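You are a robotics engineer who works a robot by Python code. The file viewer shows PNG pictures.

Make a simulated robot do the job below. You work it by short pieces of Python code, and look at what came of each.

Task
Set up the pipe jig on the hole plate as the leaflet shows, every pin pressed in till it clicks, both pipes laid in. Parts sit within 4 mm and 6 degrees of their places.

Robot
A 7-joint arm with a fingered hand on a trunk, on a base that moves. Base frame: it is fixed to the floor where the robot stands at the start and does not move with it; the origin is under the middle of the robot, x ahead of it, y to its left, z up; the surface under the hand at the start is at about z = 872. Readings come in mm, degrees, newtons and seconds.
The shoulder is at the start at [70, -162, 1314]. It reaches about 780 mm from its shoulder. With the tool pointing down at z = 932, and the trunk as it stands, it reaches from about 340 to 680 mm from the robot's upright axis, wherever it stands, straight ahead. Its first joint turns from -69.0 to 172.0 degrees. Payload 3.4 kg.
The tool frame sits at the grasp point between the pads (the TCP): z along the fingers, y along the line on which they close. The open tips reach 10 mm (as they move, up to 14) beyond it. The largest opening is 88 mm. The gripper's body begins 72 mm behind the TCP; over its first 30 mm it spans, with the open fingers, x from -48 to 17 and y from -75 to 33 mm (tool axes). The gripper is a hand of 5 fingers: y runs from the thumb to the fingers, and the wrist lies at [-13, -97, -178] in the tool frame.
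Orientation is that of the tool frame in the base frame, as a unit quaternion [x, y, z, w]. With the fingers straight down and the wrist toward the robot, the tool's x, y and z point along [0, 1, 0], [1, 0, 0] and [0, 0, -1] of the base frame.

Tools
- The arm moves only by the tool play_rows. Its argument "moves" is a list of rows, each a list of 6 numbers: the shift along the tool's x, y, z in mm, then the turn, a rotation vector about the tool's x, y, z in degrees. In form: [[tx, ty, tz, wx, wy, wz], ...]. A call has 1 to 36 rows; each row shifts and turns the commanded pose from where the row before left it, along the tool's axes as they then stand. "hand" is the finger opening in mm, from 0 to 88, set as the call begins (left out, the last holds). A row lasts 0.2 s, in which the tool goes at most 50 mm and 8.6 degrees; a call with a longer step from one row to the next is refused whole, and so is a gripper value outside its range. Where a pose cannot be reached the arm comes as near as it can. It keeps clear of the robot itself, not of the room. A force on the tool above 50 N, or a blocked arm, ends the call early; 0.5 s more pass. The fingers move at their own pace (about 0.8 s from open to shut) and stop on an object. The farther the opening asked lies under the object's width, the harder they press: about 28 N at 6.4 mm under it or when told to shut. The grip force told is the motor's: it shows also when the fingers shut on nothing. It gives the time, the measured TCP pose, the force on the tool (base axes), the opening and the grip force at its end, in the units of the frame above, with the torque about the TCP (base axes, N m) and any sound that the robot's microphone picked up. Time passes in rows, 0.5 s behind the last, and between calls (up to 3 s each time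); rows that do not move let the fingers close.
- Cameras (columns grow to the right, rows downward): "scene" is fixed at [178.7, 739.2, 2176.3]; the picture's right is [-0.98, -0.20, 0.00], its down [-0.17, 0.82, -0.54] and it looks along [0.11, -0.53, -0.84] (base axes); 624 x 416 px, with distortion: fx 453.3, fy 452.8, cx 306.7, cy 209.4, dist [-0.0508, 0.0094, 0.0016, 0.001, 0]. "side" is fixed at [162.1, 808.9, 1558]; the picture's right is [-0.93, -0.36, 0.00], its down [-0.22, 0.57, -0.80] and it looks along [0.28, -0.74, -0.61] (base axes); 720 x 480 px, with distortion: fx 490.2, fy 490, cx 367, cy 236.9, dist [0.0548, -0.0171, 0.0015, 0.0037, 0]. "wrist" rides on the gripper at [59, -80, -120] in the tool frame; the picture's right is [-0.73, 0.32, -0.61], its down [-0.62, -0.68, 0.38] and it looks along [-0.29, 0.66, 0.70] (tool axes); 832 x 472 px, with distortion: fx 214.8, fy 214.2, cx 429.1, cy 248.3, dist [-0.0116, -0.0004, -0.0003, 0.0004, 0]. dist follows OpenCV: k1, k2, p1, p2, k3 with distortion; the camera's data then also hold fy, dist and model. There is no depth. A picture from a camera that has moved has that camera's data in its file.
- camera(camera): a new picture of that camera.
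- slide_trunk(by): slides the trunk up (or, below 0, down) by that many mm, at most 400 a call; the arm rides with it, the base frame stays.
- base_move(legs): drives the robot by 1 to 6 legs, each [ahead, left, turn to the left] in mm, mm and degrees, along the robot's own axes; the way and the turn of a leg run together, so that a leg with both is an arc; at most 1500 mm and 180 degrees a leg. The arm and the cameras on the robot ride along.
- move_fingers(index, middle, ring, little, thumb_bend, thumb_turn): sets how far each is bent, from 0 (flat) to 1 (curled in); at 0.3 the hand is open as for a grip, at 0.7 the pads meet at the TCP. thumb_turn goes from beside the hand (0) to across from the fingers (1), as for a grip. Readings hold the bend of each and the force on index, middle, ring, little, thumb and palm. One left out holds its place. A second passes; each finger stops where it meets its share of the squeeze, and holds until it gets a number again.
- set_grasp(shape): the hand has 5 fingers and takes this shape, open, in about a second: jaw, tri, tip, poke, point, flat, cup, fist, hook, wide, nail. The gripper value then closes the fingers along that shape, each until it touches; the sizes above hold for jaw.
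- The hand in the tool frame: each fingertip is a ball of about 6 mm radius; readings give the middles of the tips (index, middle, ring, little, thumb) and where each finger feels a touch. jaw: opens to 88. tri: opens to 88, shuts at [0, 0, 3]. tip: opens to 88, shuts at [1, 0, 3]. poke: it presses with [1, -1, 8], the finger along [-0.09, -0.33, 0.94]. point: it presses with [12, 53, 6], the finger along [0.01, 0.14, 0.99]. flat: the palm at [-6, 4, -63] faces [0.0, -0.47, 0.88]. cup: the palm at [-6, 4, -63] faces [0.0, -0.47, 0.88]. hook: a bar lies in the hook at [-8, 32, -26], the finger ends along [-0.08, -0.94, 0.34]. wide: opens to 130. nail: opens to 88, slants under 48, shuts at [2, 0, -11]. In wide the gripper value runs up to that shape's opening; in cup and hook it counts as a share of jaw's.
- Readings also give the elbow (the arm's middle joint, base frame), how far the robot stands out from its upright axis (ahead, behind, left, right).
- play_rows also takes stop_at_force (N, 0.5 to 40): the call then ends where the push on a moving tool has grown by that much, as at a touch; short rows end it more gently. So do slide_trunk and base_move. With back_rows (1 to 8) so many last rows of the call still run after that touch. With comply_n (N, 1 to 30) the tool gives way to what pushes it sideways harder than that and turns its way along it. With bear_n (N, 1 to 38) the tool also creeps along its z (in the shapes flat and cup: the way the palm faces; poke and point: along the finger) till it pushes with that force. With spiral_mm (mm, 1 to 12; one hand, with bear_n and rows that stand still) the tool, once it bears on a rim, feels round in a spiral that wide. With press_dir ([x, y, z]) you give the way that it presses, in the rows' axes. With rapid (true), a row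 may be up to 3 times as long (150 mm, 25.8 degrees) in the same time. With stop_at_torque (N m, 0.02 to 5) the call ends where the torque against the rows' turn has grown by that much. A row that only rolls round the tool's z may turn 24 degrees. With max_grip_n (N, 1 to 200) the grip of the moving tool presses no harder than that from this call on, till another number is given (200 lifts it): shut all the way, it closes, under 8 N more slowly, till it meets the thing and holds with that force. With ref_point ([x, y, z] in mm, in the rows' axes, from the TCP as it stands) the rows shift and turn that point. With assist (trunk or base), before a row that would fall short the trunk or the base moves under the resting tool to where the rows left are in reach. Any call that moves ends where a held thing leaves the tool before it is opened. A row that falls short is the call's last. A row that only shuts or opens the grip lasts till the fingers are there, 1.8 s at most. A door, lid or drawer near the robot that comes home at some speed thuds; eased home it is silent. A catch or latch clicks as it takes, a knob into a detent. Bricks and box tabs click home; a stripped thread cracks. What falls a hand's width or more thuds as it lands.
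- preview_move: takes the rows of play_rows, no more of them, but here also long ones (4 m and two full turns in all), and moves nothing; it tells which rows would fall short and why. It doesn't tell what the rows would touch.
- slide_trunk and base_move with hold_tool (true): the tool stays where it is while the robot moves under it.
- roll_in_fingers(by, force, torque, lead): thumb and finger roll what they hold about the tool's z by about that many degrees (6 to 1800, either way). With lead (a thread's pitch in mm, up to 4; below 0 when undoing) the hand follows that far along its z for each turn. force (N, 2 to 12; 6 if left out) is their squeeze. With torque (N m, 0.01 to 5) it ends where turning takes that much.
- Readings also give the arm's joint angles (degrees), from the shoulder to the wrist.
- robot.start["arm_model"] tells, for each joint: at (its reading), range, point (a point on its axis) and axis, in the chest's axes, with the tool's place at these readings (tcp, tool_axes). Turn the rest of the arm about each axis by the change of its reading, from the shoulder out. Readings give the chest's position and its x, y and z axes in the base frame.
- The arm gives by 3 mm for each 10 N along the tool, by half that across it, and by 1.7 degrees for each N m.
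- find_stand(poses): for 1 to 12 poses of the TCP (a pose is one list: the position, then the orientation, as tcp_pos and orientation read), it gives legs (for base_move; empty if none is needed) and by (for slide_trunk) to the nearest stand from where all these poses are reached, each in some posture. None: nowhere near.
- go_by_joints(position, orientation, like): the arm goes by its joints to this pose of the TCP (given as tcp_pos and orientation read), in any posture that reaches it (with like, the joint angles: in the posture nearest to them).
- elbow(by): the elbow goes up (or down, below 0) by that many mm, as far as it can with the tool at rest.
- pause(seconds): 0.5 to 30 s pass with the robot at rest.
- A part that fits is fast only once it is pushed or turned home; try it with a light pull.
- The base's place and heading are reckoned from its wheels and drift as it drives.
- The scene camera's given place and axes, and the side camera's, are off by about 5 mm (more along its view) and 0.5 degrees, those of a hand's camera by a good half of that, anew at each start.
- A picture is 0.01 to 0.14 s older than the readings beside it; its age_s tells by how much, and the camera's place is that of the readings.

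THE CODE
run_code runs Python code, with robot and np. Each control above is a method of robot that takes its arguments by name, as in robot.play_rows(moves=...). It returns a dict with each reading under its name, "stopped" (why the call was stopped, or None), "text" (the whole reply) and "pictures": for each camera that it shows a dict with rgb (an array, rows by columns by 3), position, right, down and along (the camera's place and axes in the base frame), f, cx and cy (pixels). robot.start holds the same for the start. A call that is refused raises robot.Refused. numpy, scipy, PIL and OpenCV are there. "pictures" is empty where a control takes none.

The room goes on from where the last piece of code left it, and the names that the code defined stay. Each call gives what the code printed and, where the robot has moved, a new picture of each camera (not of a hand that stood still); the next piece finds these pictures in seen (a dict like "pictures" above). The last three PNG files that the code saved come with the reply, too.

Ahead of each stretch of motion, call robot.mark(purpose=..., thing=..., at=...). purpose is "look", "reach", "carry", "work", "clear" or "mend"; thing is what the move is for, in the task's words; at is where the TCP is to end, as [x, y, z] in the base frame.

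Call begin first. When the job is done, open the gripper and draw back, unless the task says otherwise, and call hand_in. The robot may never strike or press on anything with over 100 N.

Request:
begin()

```text
The code runs in /workdir/runs/start0.
time: 0.0
tcp_pos: [268.4, -441.8, 1188.8]
orientation: [0.707, 0.707, 0.001, 0.0]
force: [-0.5, -0.6, -0.2]
torque: [0.0, 0.02, 0.01]
grip_width: 87.4
finger_force: 0.0
shape: jaw
bend: [0.3, 0.3, 0.3, 0.3, 0.3, 0.97]
finger forces: [0.0, 0.1, 0.1, 0.1, 0.0, 0.0]
fingertips: [[5.1, 48.6, 1.6], [-10.0, 49.4, 3.1], [-23.4, 50.1, -0.2], [-36.1, 47.8, -16.4], [0.6, -49.9, 0.3]]
joint angles: [75.8, 127.5, -72.5, 126.4, 100.2, -52.8, 0.3]
elbow: [-90.6, -421.4, 1364.0]
trunk travel left (down, up): [-800.0, 140.0]
robot x, y, heading: [-1.5, -0.9, -0.0]
stands out: [332.0, 261.0, 261.0, 509.0]
chest position: [-1.0, -2.7, 1313.0]
chest axes: [[1.0, 0.0, 0.0007], [0.0, 1.0, 0.0024], [-0.0007, -0.0024, 1.0]]
at 0 s; pictures: scene, wrist, side
```

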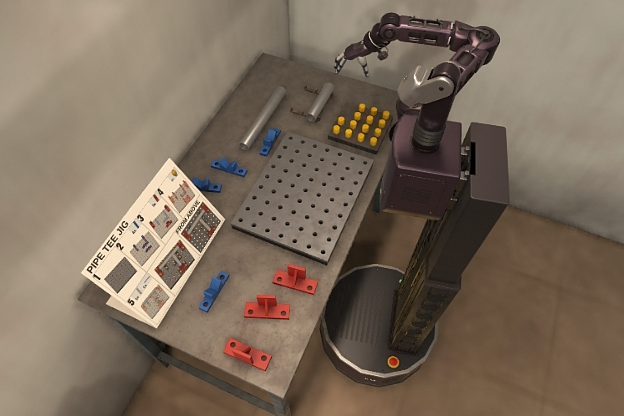

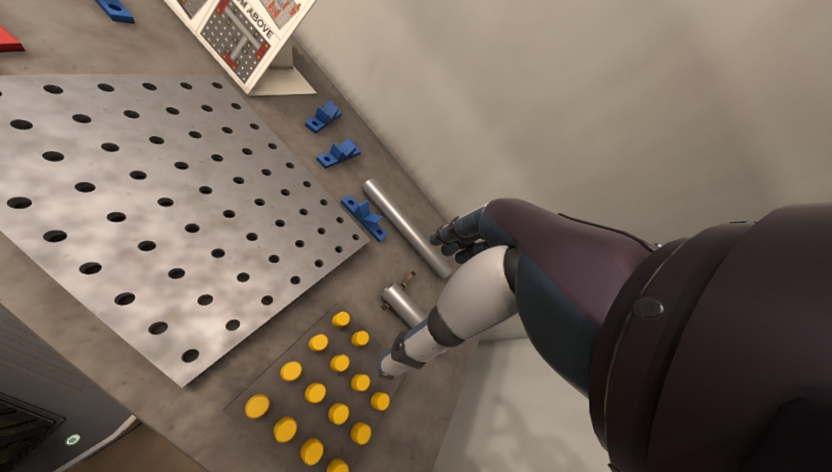

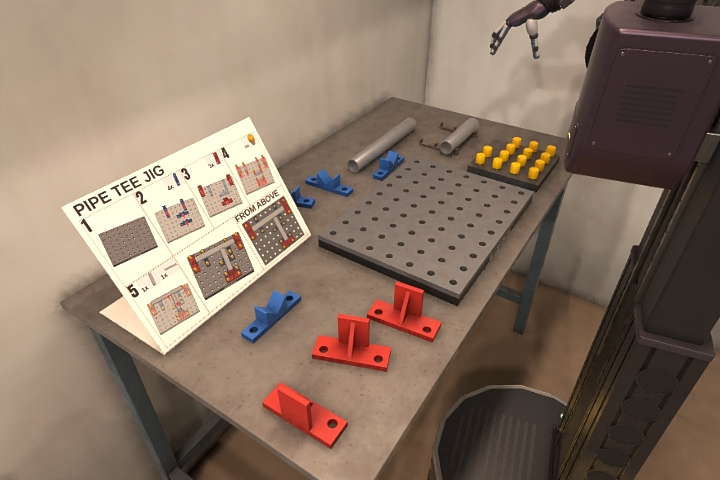

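```python
import numpy as np, cv2, json
from PIL import Image
S=robot.start
for k,v in S.items():
    if k not in('pictures','text'): print(k,v)
for n,p in S['pictures'].items():
    print(n,{k:(v if k!='rgb' else v.shape) for k,v in p.items()})
def crop(p,box,s,name,interp=cv2.INTER_CUBIC):
    im=p['rgb'] if isinstance(p,dict) else p
    x0,y0,x1,y1=box
    c=cv2.resize(np.ascontiguousarray(im[y0:y1,x0:x1]),None,fx=s,fy=s,interpolation=interp)
    Image.fromarray(c).save(name)
P0=S['pictures']
crop(P0['side'],(55,105,325,365),5,'a.png')
crop(P0['scene'],(70,150,235,335),7,'b.png')
crop(P0['wrist'],(150,0,330,110),7,'c.png')
```

```text
stopped None
time 0.0
tcp_pos [268.4, -441.8, 1188.8]
orientation [0.707, 0.707, 0.001, 0.0]
force [-0.5, -0.6, -0.2]
torque [0.0, 0.02, 0.01]
grip_width 87.4
finger_force 0.0
shape jaw
bend [0.3, 0.3, 0.3, 0.3, 0.3, 0.97]
finger forces [0.0, 0.1, 0.1, 0.1, 0.0, 0.0]
fingertips [[5.1, 48.6, 1.6], [-10.0, 49.4, 3.1], [-23.4, 50.1, -0.2], [-36.1, 47.8, -16.4], [0.6, -49.9, 0.3]]
joint angles [75.8, 127.5, -72.5, 126.4, 100.2, -52.8, 0.3]
elbow [-90.6, -421.4, 1364.0]
trunk travel left (down, up) [-800.0, 140.0]
robot x, y, heading [-1.5, -0.9, -0.0]
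stands out [332.0, 261.0, 261.0, 509.0]
chest position [-1.0, -2.7, 1313.0]
chest axes [[1.0, 0.0, 0.0007], [0.0, 1.0, 0.0024], [-0.0007, -0.0024, 1.0]]
arm_model {'at': [75.76, 127.47, -72.5, 126.35, 100.24, -52.76, 0.33], 'range': [[-66.0, 170.0], [-23.0, 147.0], [-147.0, 147.0], [2.0, 144.0], [-164.0, 164.0], [-81.0, 81.0], [-172.0, 172.0]], 'point': [[71.0, -91.9, 0.2], [71.0, -158.5, 0.3], [16.3, -232.0, 14.4], [-88.1, -420.1, 50.3], [-4.5, -447.9, 55.2], [173.1, -447.3, 54.4], [206.1, -447.5, 10.5]], 'axis': [[0.0, -1.0, 0.0024], [-0.2467, -0.0023, -0.9691], [-0.5895, -0.7933, 0.152], [0.004, 0.1853, 0.9827], [1.0, 0.0032, -0.0046], [0.0032, -1.0, 0.0076], [0.6015, -0.0041, -0.7988]], 'slides': [False, False, False, False, False, False, False], 'tcp': [269.9, -435.6, -123.5], 'tool_axes': [[0.0014, 1.0, -0.0041], [1.0, -0.0014, -0.0003], [-0.0003, -0.0041, -1.0]]}
scene {'position': array([ 178.7,  739.2, 2176.3]), 'right': array([-0.9799, -0.1996,  0.    ]), 'down': array([-0.1676,  0.8228, -0.5431]), 'along': array([ 0.1084, -0.5322, -0.8397]), 'f': 453.3, 'cx': 306.7, 'cy': 209.4, 'fy': 452.8, 'dist': array([-0.0508,  0.0094,  0.0016,  0.001 ,  0.    ]), 'model': 'radial', 'age_s': 0.109, 'rgb': (416, 624, 3)}
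wrist {'position': array([ 188.4, -380.6, 1308.2]), 'right': array([ 0.3211, -0.7267,  0.6073]), 'down': array([-0.6823, -0.6223, -0.3837]), 'along': array([ 0.6568, -0.2911, -0.6956]), 'f': 214.8, 'cx': 429.1, 'cy': 248.3, 'fy': 214.2, 'dist': array([-0.0116, -0.0004, -0.0003,  0.0004,  0.    ]), 'model': 'radial', 'age_s': 0.052, 'rgb': (472, 832, 3)}
side {'position': array([ 162.1,  808.9, 1558. ]), 'right': array([-0.934 , -0.3573,  0.    ]), 'down': array([-0.2167,  0.5665, -0.7951]), 'along': array([ 0.2841, -0.7426, -0.6065]), 'f': 490.2, 'cx': 367.0, 'cy': 236.9, 'fy': 490.0, 'dist': array([ 0.0548, -0.0171,  0.0015,  0.0037,  0.    ]), 'model': 'radial', 'age_s': 0.107, 'rgb': (480, 720, 3)}
at 0 s; pictures: a.png, b.png, c.png
```

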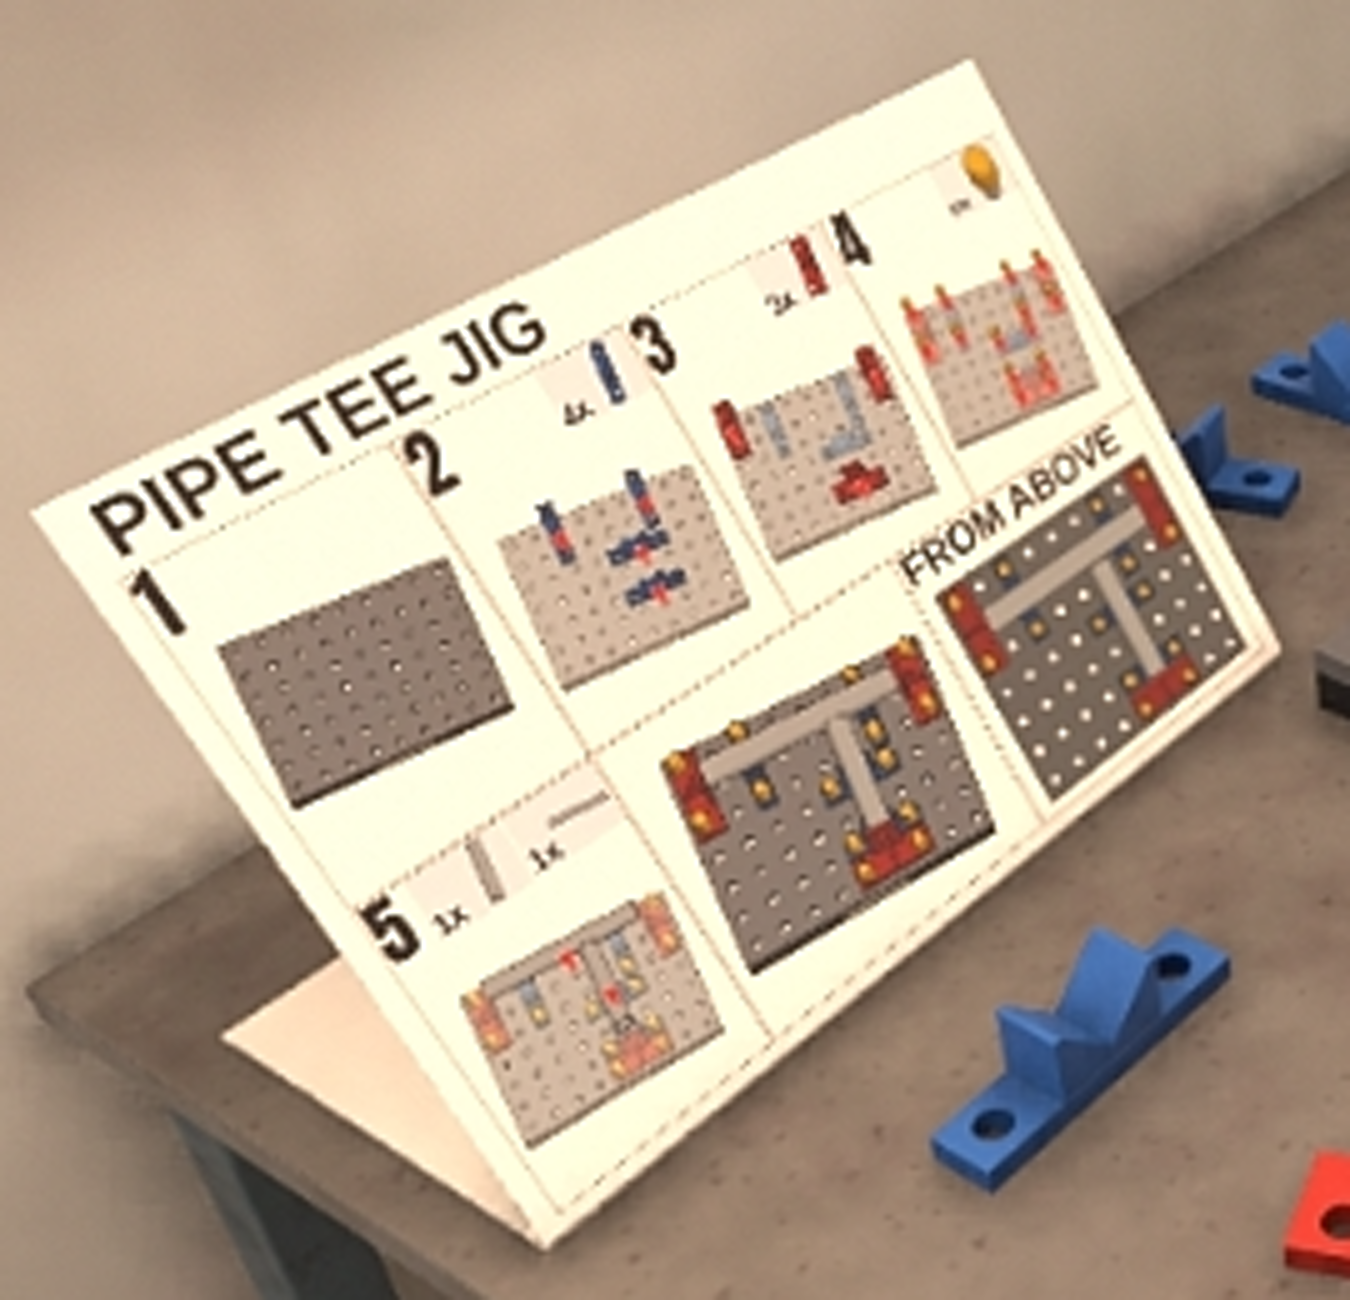

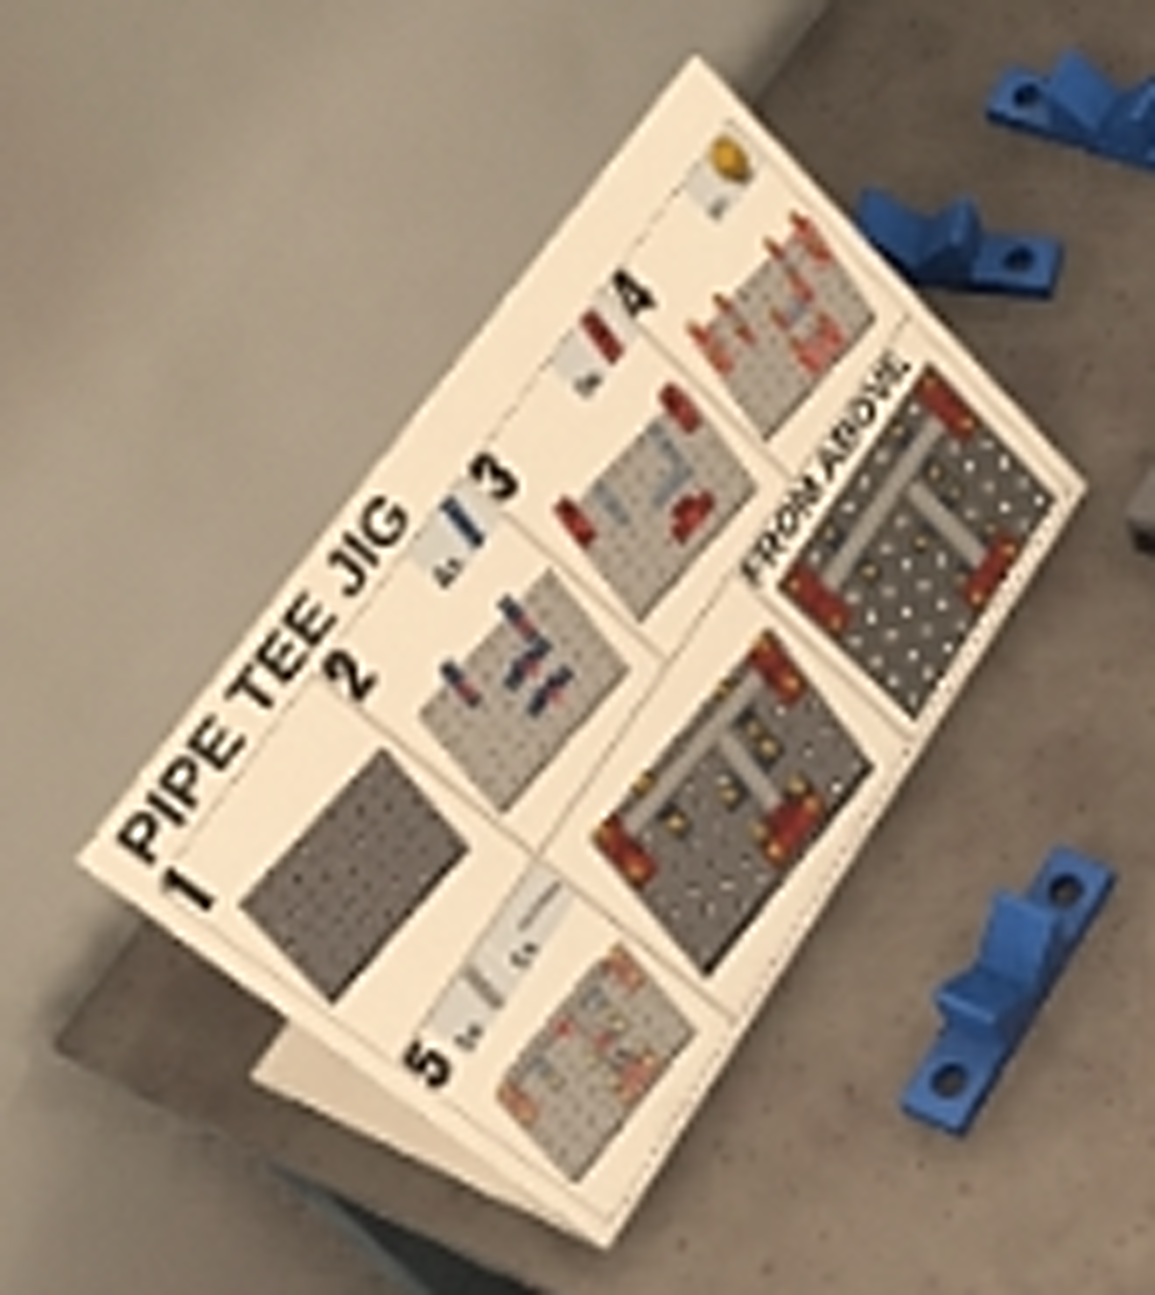

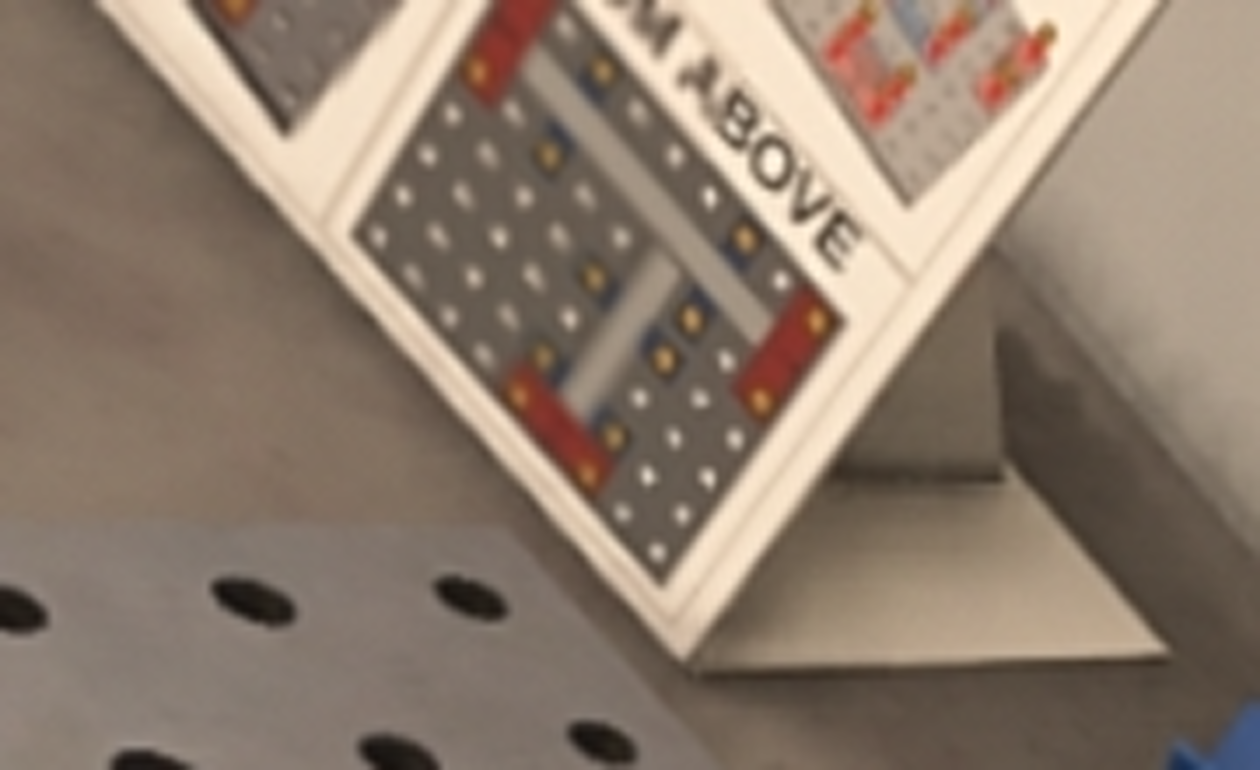

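```python
def rect(im,src,W,H,m=60):
    dst=np.float32([[m,m],[W+m,m],[W+m,H+m],[m,H+m]])
    Hm=cv2.getPerspectiveTransform(np.float32(src),dst)
    return cv2.warpPerspective(im,Hm,(W+2*m,H+2*m),flags=cv2.INTER_CUBIC)
def z2p(pts,box,s): return [((x+.5)/s-.5+box[0],(y+.5)/s-.5+box[1]) for x,y in pts]
a=rect(P0['side']['rgb'],z2p([(935,592),(1146,455),(1248,648),(1052,802)],(55,105),5),630,490,40)
b=rect(P0['scene']['rgb'],z2p([(778,590),(930,362),(1056,497),(914,722)],(70,150),7),630,490,40)
c=rect(P0['wrist']['rgb'],z2p([(540,-30),(845,322),(662,587),(352,236)],(150,0),7),630,490,40)
Image.fromarray(np.vstack([np.hstack([a,b]),np.hstack([c,c*0])])).save('a.png')
d=rect(P0['side']['rgb'],z2p([(30,512),(972,58),(1280,652),(545,1250)],(55,105),5),1500,1060,10)
Image.fromarray(d).save('b.png')
crop(P0['side'],(230,90,580,460),4,'c.png')
```

```text
at 0 s; pictures: a.png, b.png, c.png
```

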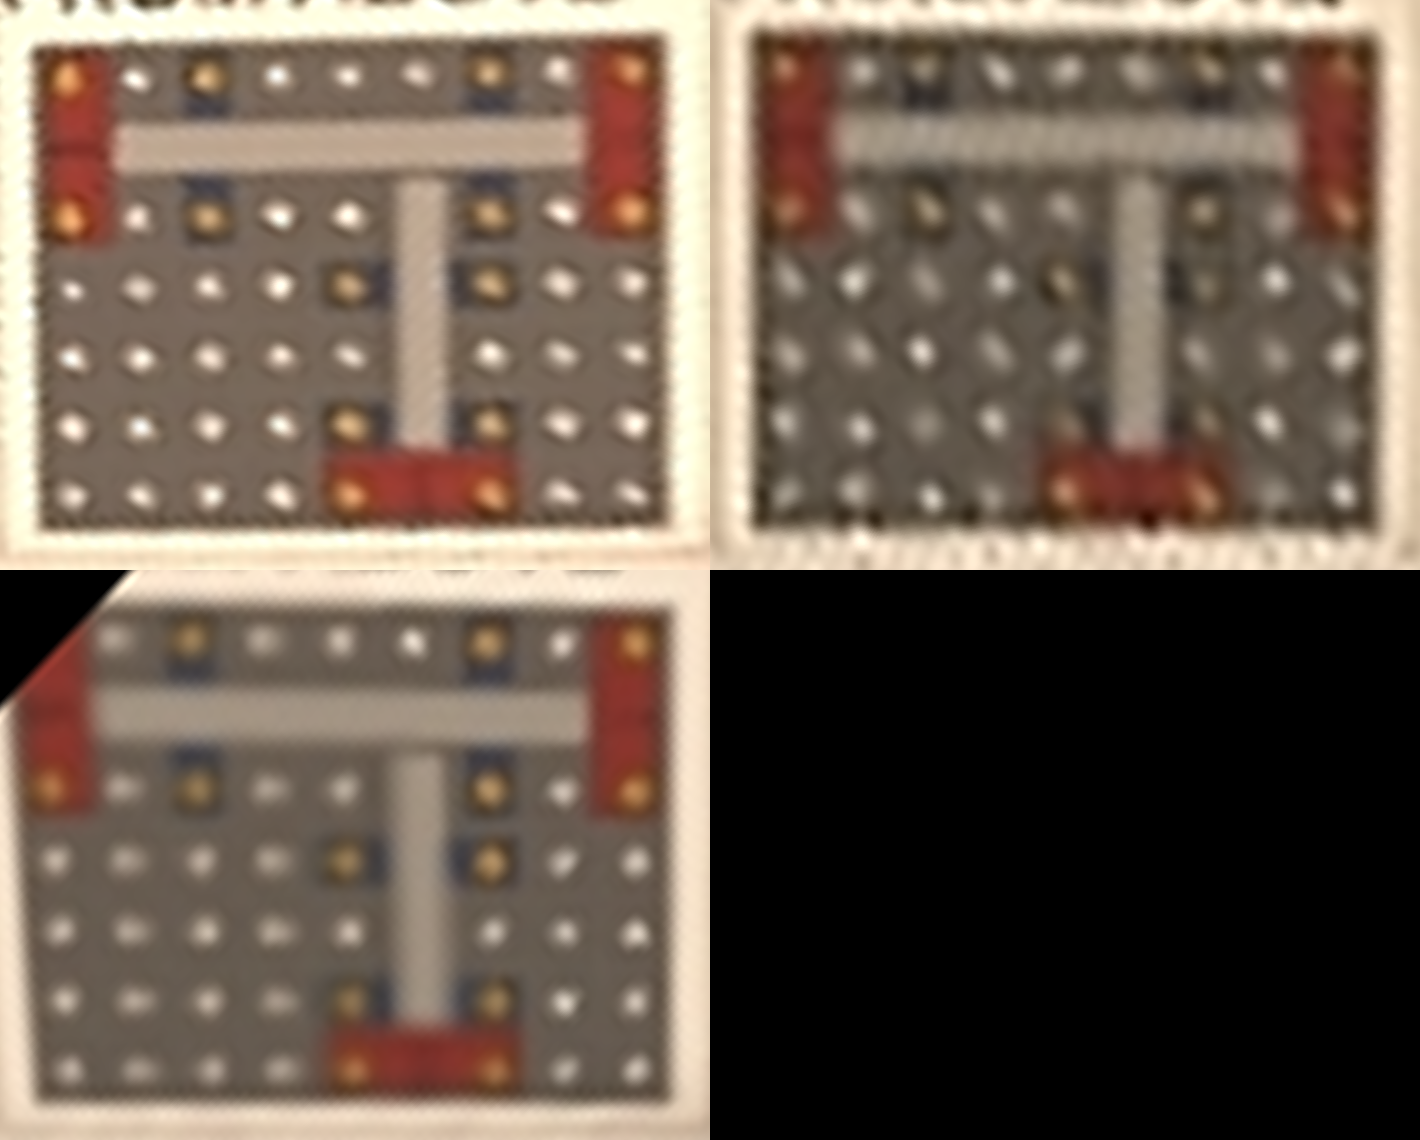

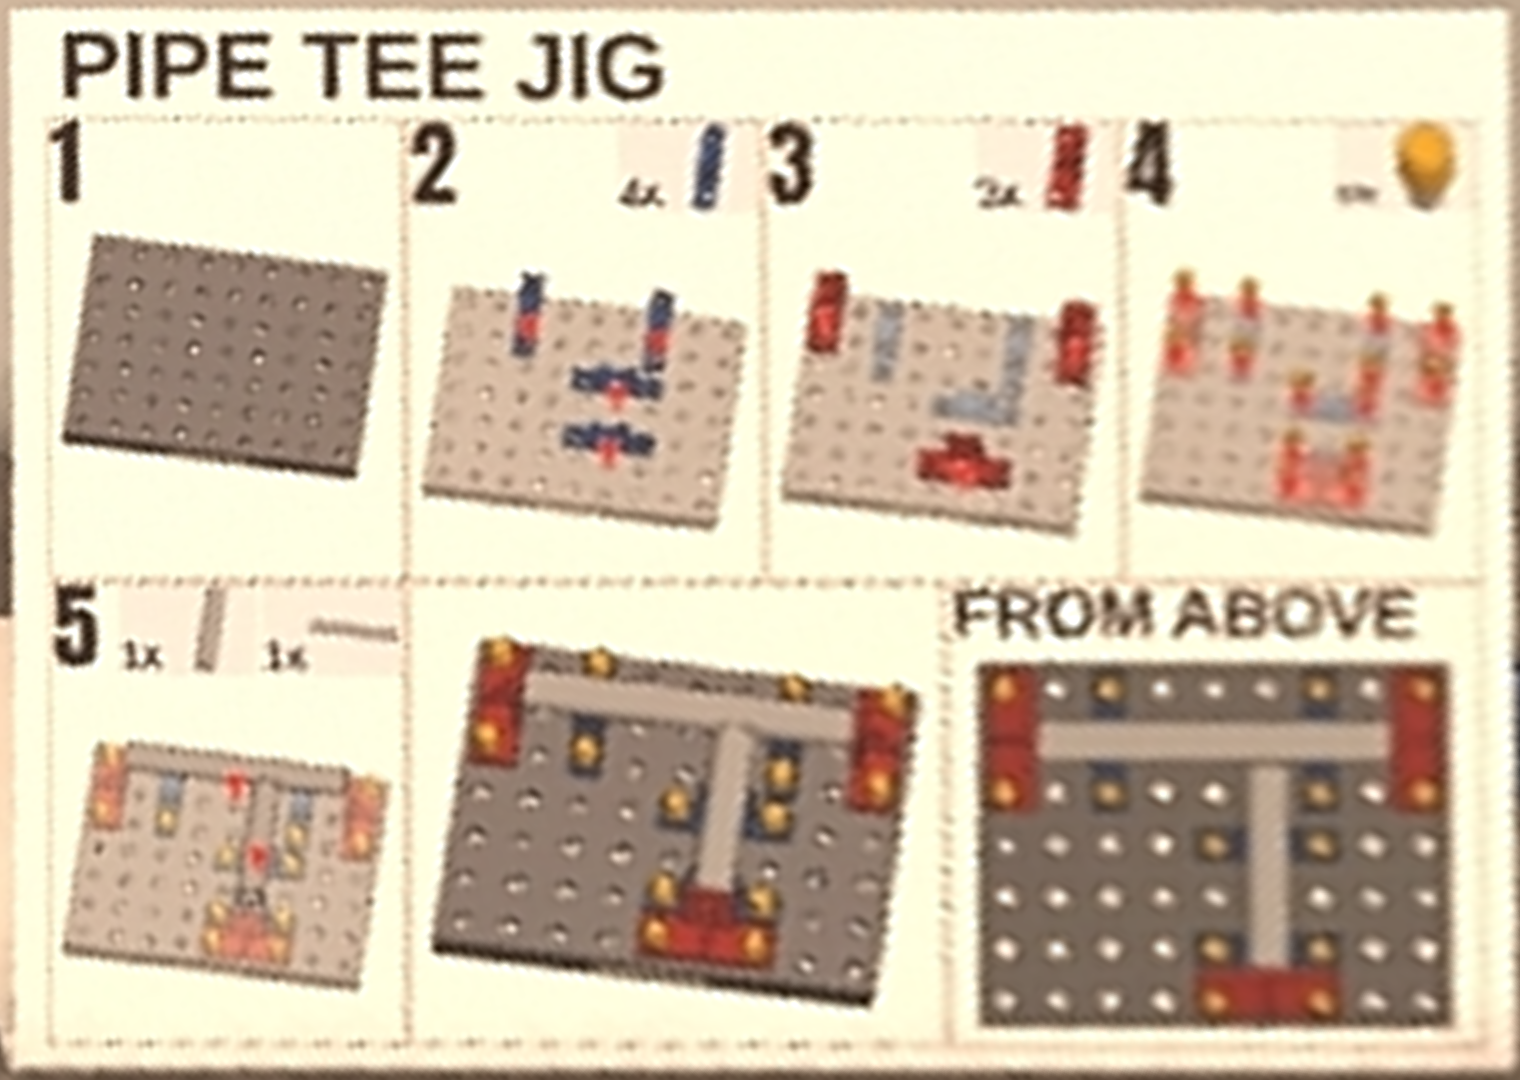

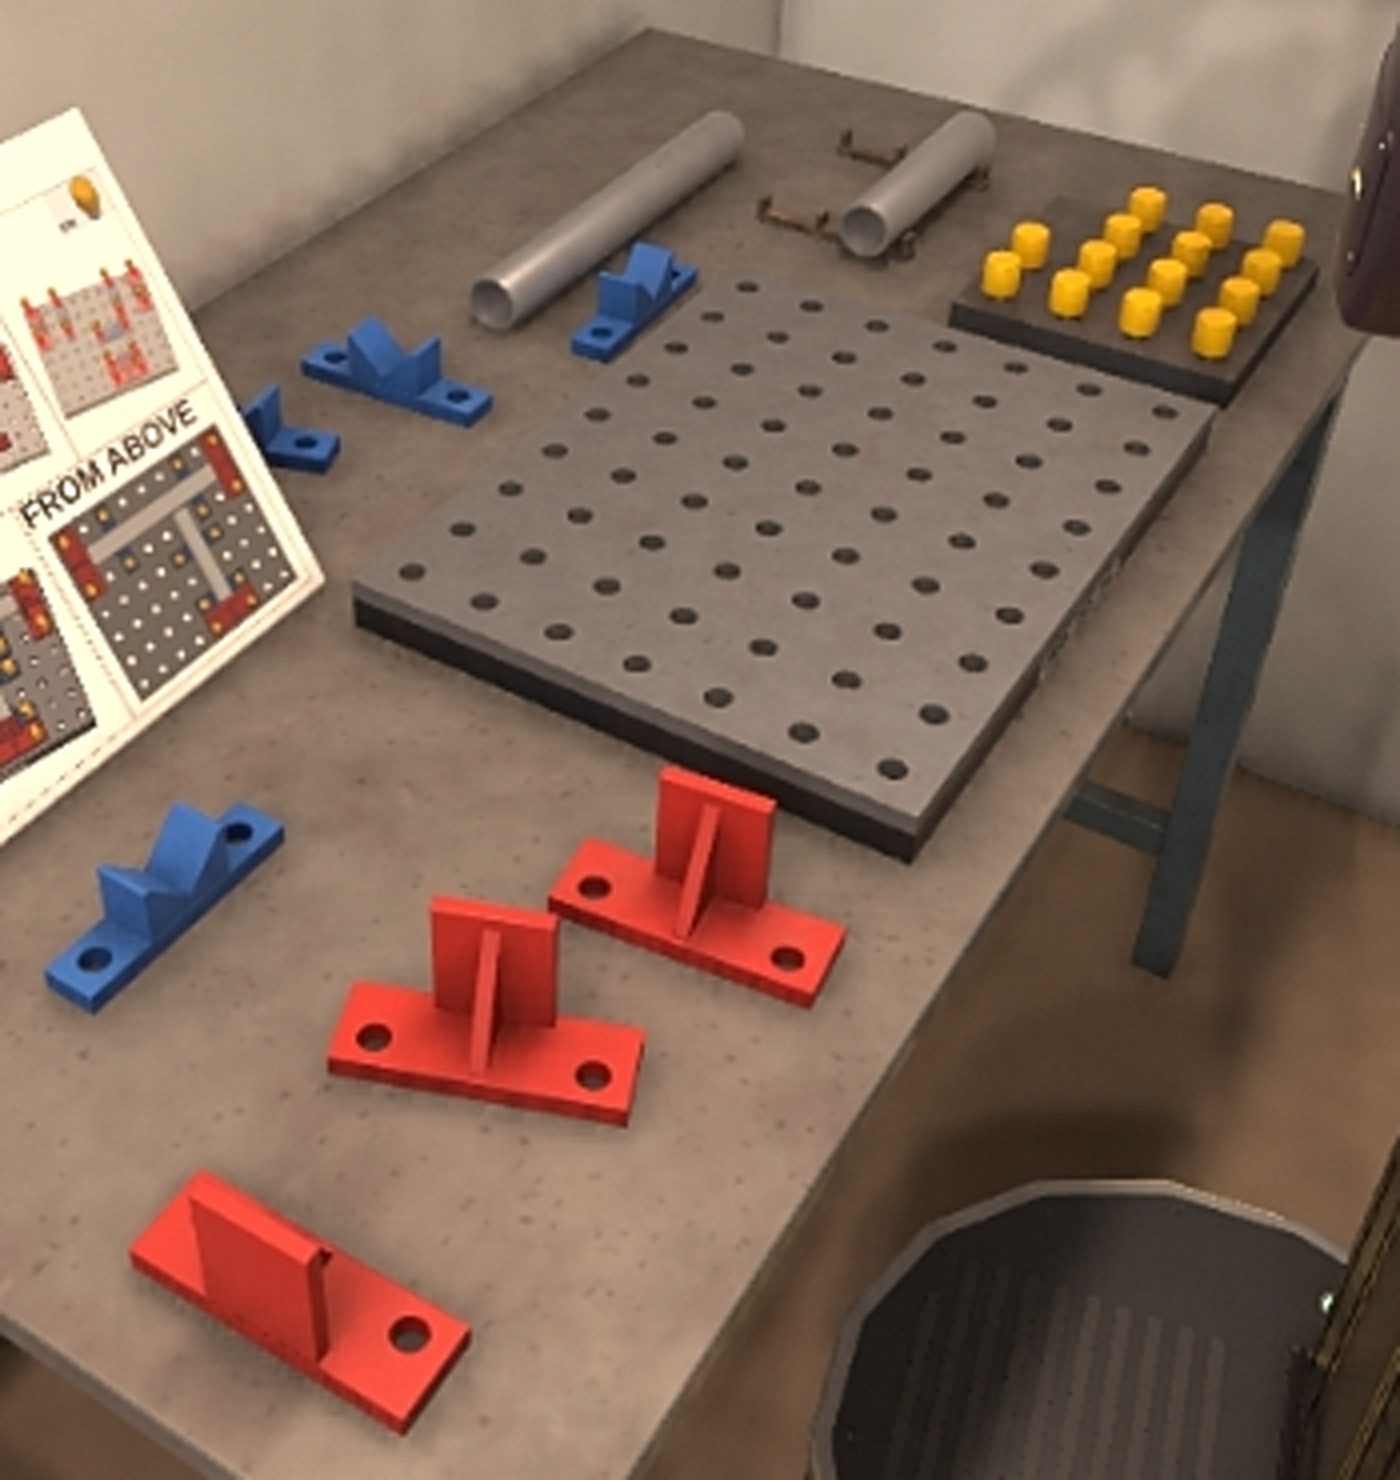

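```python
from scipy.spatial.transform import Rotation as Rot
from scipy.optimize import least_squares
from scipy import ndimage as ndi
def camRK(p):
    R=np.array([p['right'],p['down'],p['along']],float)
    U,_,Vt=np.linalg.svd(R);R=U@Vt
    K=np.array([[p['f'],0,p['cx']],[0,p['fy'],p['cy']],[0,0,1.]])
    return R,K
def proj(p,X):
    X=np.atleast_2d(np.asarray(X,float));R,K=camRK(p)
    c=(X-p['position'])@R.T
    x=c[:,0]/c[:,2];y=c[:,1]/c[:,2];k1,k2,p1,p2,k3=p['dist'];r2=x*x+y*y
    g=1+k1*r2+k2*r2*r2+k3*r2**3
    xd=x*g+2*p1*x*y+p2*(r2+2*x*x);yd=y*g+p1*(r2+2*y*y)+2*p2*x*y
    return np.c_[K[0,0]*xd+K[0,2],K[1,1]*yd+K[1,2]]
def rays(p,uv):
    uv=np.atleast_2d(np.asarray(uv,float));R,K=camRK(p)
    n=cv2.undistortPointsIter(uv.reshape(-1,1,2),K,np.asarray(p['dist'],float),None,None,(3,50,1e-9)).reshape(-1,2)
    d=np.c_[n,np.ones(len(n))]@R
    return d/np.linalg.norm(d,axis=1)[:,None]
def onz(p,uv,z):
    d=rays(p,uv);t=(z-p['position'][2])/d[:,2]
    return p['position']+d*t[:,None]
def tri(obs):
    A=np.zeros((3,3));b=np.zeros(3)
    for p,uv in obs:
        d=rays(p,uv)[0];M=np.eye(3)-np.outer(d,d);A+=M;b+=M@p['position']
    X=np.linalg.solve(A,b)
    return X,[np.round(proj(p,X)[0]-uv,1) for p,uv in obs]
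def ortho(p,z,xr,yr,s=2,rgb=None):
    # picture: up=+x, right=-y
    xs=np.arange(xr[1],xr[0],-1/s);ys=np.arange(yr[1],yr[0],-1/s)
    XX,YY=np.meshgrid(xs,ys,indexing='ij')
    X=np.c_[XX.ravel(),YY.ravel(),np.full(XX.size,z)]
    uv=proj(p,X).reshape(XX.shape+(2,)).astype(np.float32)
    bad=((X-p['position'])@np.array(p['along'])<20).reshape(XX.shape);uv[bad]=-100
    return cv2.remap(p['rgb'] if rgb is None else rgb,uv[...,0],uv[...,1],cv2.INTER_CUBIC)
sd=z2p([(411,571),(748,287),(1164,411),(892,769)],(230,90),4)
wr=[(218,86),(357,237),(190,356)]
for i in range(1,3): print(tri([(P0['side'],sd[i]),(P0['wrist'],wr[i])]))
print(tri([(P0['side'],sd[0]),(P0['wrist'],wr[0])]))
print(onz(P0['side'],sd,895))
crop(P0['scene'],(170,60,410,390),4,'a.png')
crop(P0['wrist'],(0,0,480,472),3,'b.png')
```

```text
(array([ 469.36697331, -387.40131235,  888.15001462]), [array([0.4, 0.3]), array([ 0.5, -0.4])])
(array([ 175.9329314 , -323.49988234,  888.95866243]), [array([1.3, 0.2]), array([ 2.4, -2.5])])
(array([551.87784259,   3.70857539, 888.02967779]), [array([1.1, 1.1]), array([ 1.4, -1. ])])
[[ 551.71866362    9.32121136  895.        ]
 [ 467.72615615 -376.66903958  895.        ]
 [ 178.86314464 -313.00216666  895.        ]
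 [ 261.54046053   73.87414209  895.        ]]
at 0 s; pictures: a.png, b.png
```

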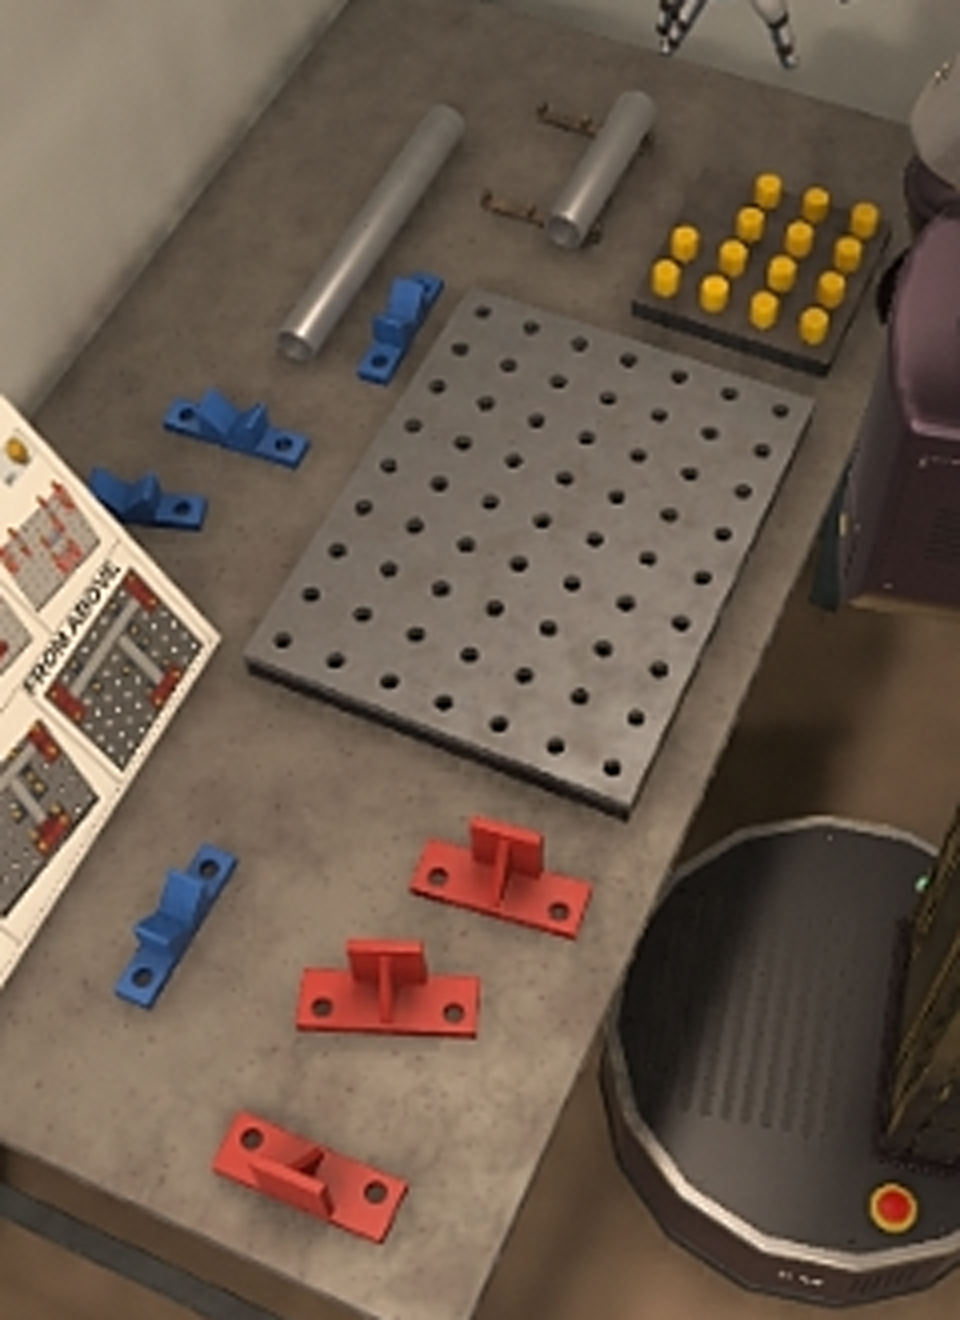

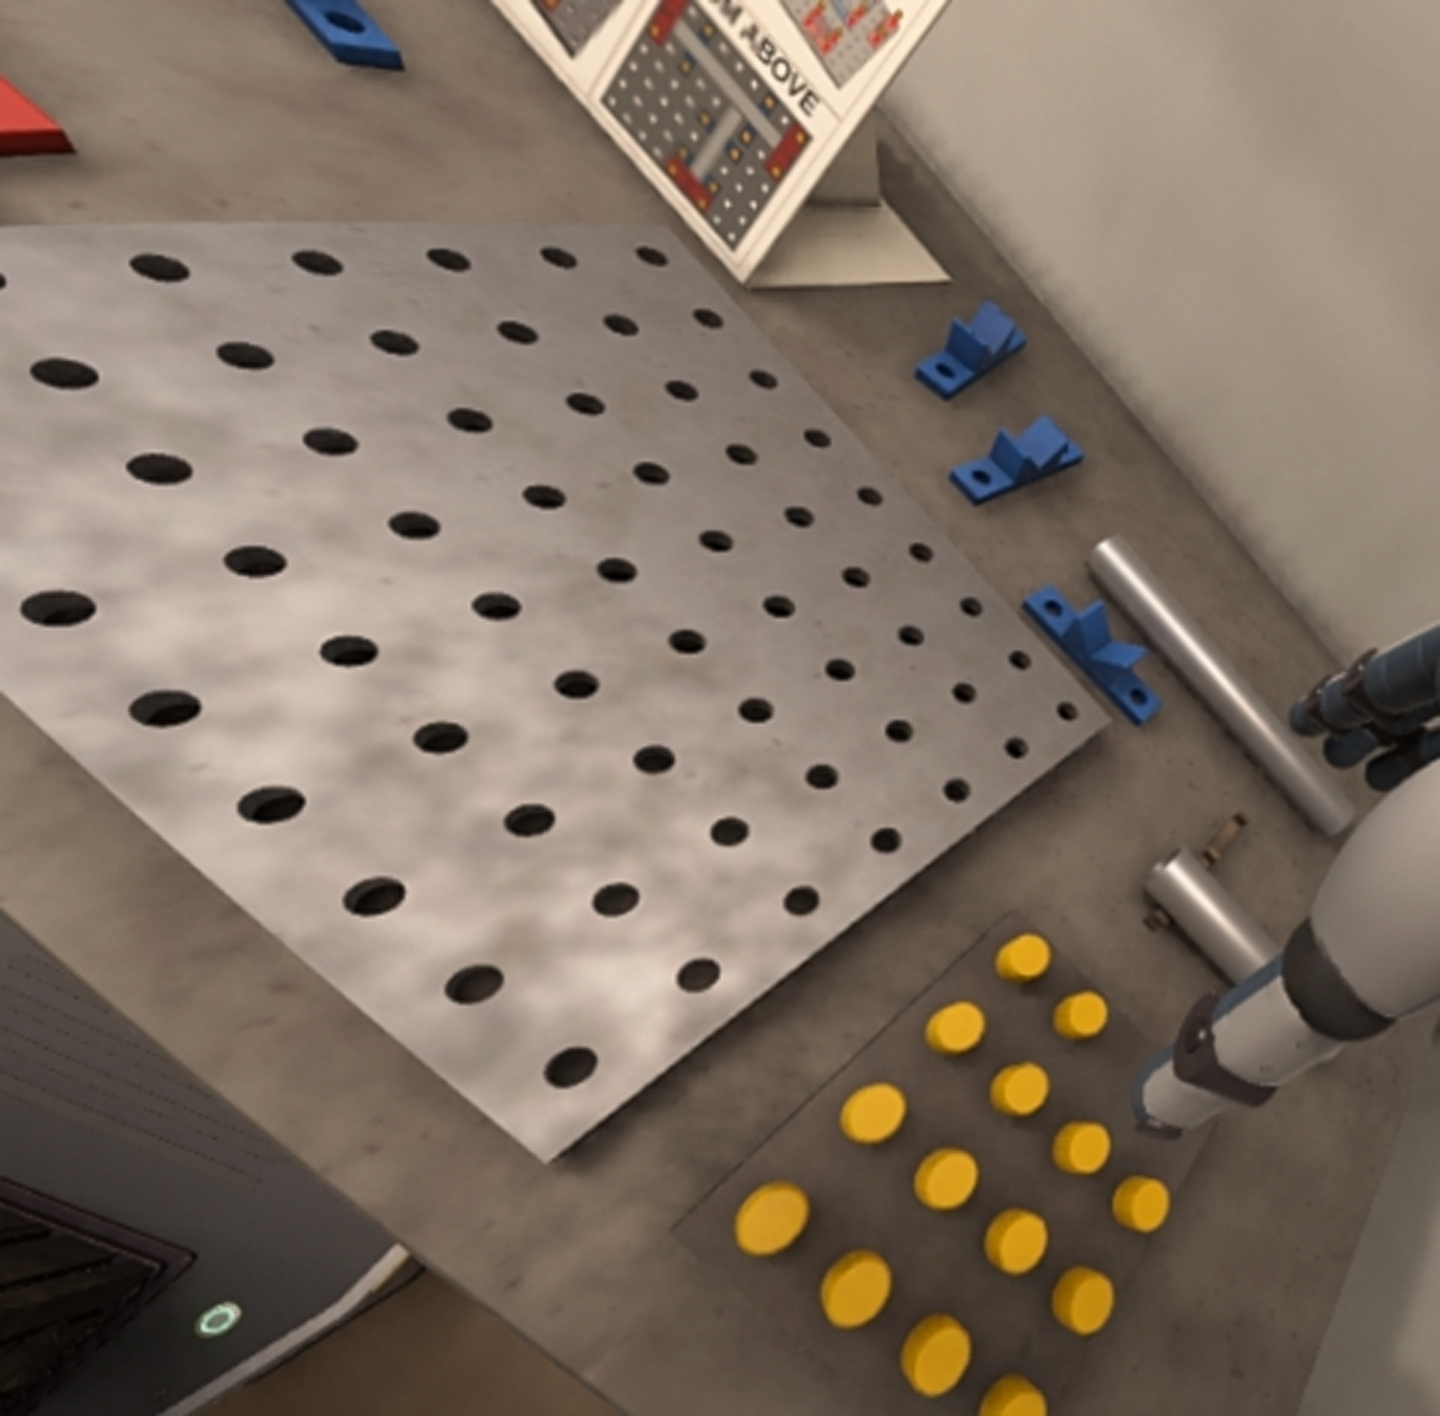

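```python
def plate_pts(q,cr,dz=0):
    x,y,z,a=q[:4];pit=q[4] if len(q)>4 else 50.
    a=np.radians(a);ex=np.array([np.cos(a),np.sin(a),0]);ey=np.array([-np.sin(a),np.cos(a),0])
    cr=np.atleast_2d(np.asarray(cr,float))
    return np.array([x,y,z+dz])-pit*((cr[:,0:1]-4)*ey+(cr[:,1:2]-3)*ex)
CR=np.array([(c,r) for c in range(9) for r in range(7)])
q0=[364,-159,888,-12.2]
def hole_detect(p,X,rad=8,win=15,ratio=0.62,s=4):
    # centroid of the dark patch in a rectified window round X; returns pixel and world xy on that plane
    o=ortho(p,X[2],(X[0]-win,X[0]+win),(X[1]-win,X[1]+win),s).astype(float)
    if (o.sum(2)==0).mean()>0.01: return None
    g=o.mean(2);n=g.shape[0]
    bg=np.percentile(g,70);lo=np.percentile(g,4)
    if lo>bg*ratio: return None
    m=g<(bg*0.55+lo*0.45)
    lab,k=ndi.label(m)
    best=None
    for i in range(1,k+1):
        mm=ndi.binary_fill_holes(lab==i);A=mm.sum()/s/s
        if A<0.5*np.pi*rad*rad or A>1.5*np.pi*rad*rad: continue
        if mm[0].any() or mm[-1].any() or mm[:,0].any() or mm[:,-1].any(): continue
        r,c=ndi.center_of_mass(mm)
        W=np.array([X[0]+win-r/s,X[1]+win-c/s,X[2]])
        best=(proj(p,W)[0],W,np.sqrt(A/np.pi))
    return best
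obs0={}
for n,p in P0.items():
    L=[]
    for cr in CR:
        X=plate_pts(q0,cr)[0]
        h=hole_detect(p,X,win=22)
        if h: L.append((cr,h[0],h[2],h[1]-X))
    obs0[n]=L;print(n,len(L),np.median([l[2] for l in L]),np.mean([l[3] for l in L],0))
def corr(p,d):
    # d: position shift (base) and rotation vector (base, deg)
    R=Rot.from_rotvec(np.radians(d[3:6]));o=dict(p)
    o['position']=np.asarray(p['position'])+d[:3]
    for k in('right','down','along'): o[k]=R.apply(p[k])
    return o
def res(v,free):
    q=list(v[:4])+[v[22] if free else 50];r=[]
    for i,n in enumerate(['scene','side','wrist']):
        d=v[4+6*i:10+6*i];p=corr(P0[n],d)
        cr=np.array([l[0] for l in obs0[n]]);uv=np.array([l[1] for l in obs0[n]])
        r.append(((proj(p,plate_pts(q,cr))-uv)/0.2).ravel())
        k=0.55 if n=='wrist' else 1
        r.append(d[:3]/(4*k));r.append(d[3:]/(0.35*k))
    r.append([(v[22]-50)*0.01])
    return np.concatenate(r)
for free in(True,False):
    s=least_squares(res,np.r_[q0,np.zeros(18),50],args=(free,),loss='soft_l1')
    print(np.round(s.x,2),np.std(res(s.x,free)))
v0=s.x
```

```text
scene 62 7.851918977937789 [2.87776391 2.90252377 0.        ]
wrist 57 7.666026528566305 [-3.18295545  0.40704635  0.        ]
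side 63 7.953872634071304 [ 2.78809324 -2.26630071  0.        ]
[ 3.6421e+02 -1.5895e+02  8.8738e+02 -1.2140e+01 -4.0800e+00 -2.1000e+00
  1.4000e+00  2.0000e-02 -4.0000e-02  2.0000e-02  8.0000e-02  3.7000e-01
  1.9500e+00  1.2000e-01  2.5000e-01  2.0000e-02  9.1000e-01  4.6000e-01
 -1.0300e+00 -2.0000e-02 -2.1000e-01 -2.0000e-01  4.9790e+01] 0.2982291836132091
[ 3.6501e+02 -1.5971e+02  8.8467e+02 -1.2140e+01 -4.1900e+00  7.9000e-01
  4.2000e+00  3.0000e-02 -4.0000e-02  2.0000e-02  3.0000e-02  3.7400e+00
  2.1200e+00  1.2000e-01  2.5000e-01  2.0000e-02  9.4000e-01 -1.2100e+00
 -1.9100e+00 -3.0000e-02 -2.1000e-01 -2.0000e-01  5.0000e+01] 0.30904552372357486
at 0 s; pictures: none, as the robot has not moved
```

```python
np.set_printoptions(suppress=True,precision=2,linewidth=150)
PQ=v0[:4].copy()
DC={'scene':v0[4:10],'side':v0[10:16]}
C0={'scene':corr(P0['scene'],v0[4:10]),'side':corr(P0['side'],v0[10:16]),'wrist':corr(P0['wrist'],v0[16:22])}
crop(P0['side'],(230,270,450,455),7,'a.png')
crop(P0['scene'],(190,255,330,380),10,'b.png')
crop(P0['side'],(410,105,570,200),9,'c.png')
```

```text
at 0 s; pictures: a.png, b.png, c.png
```

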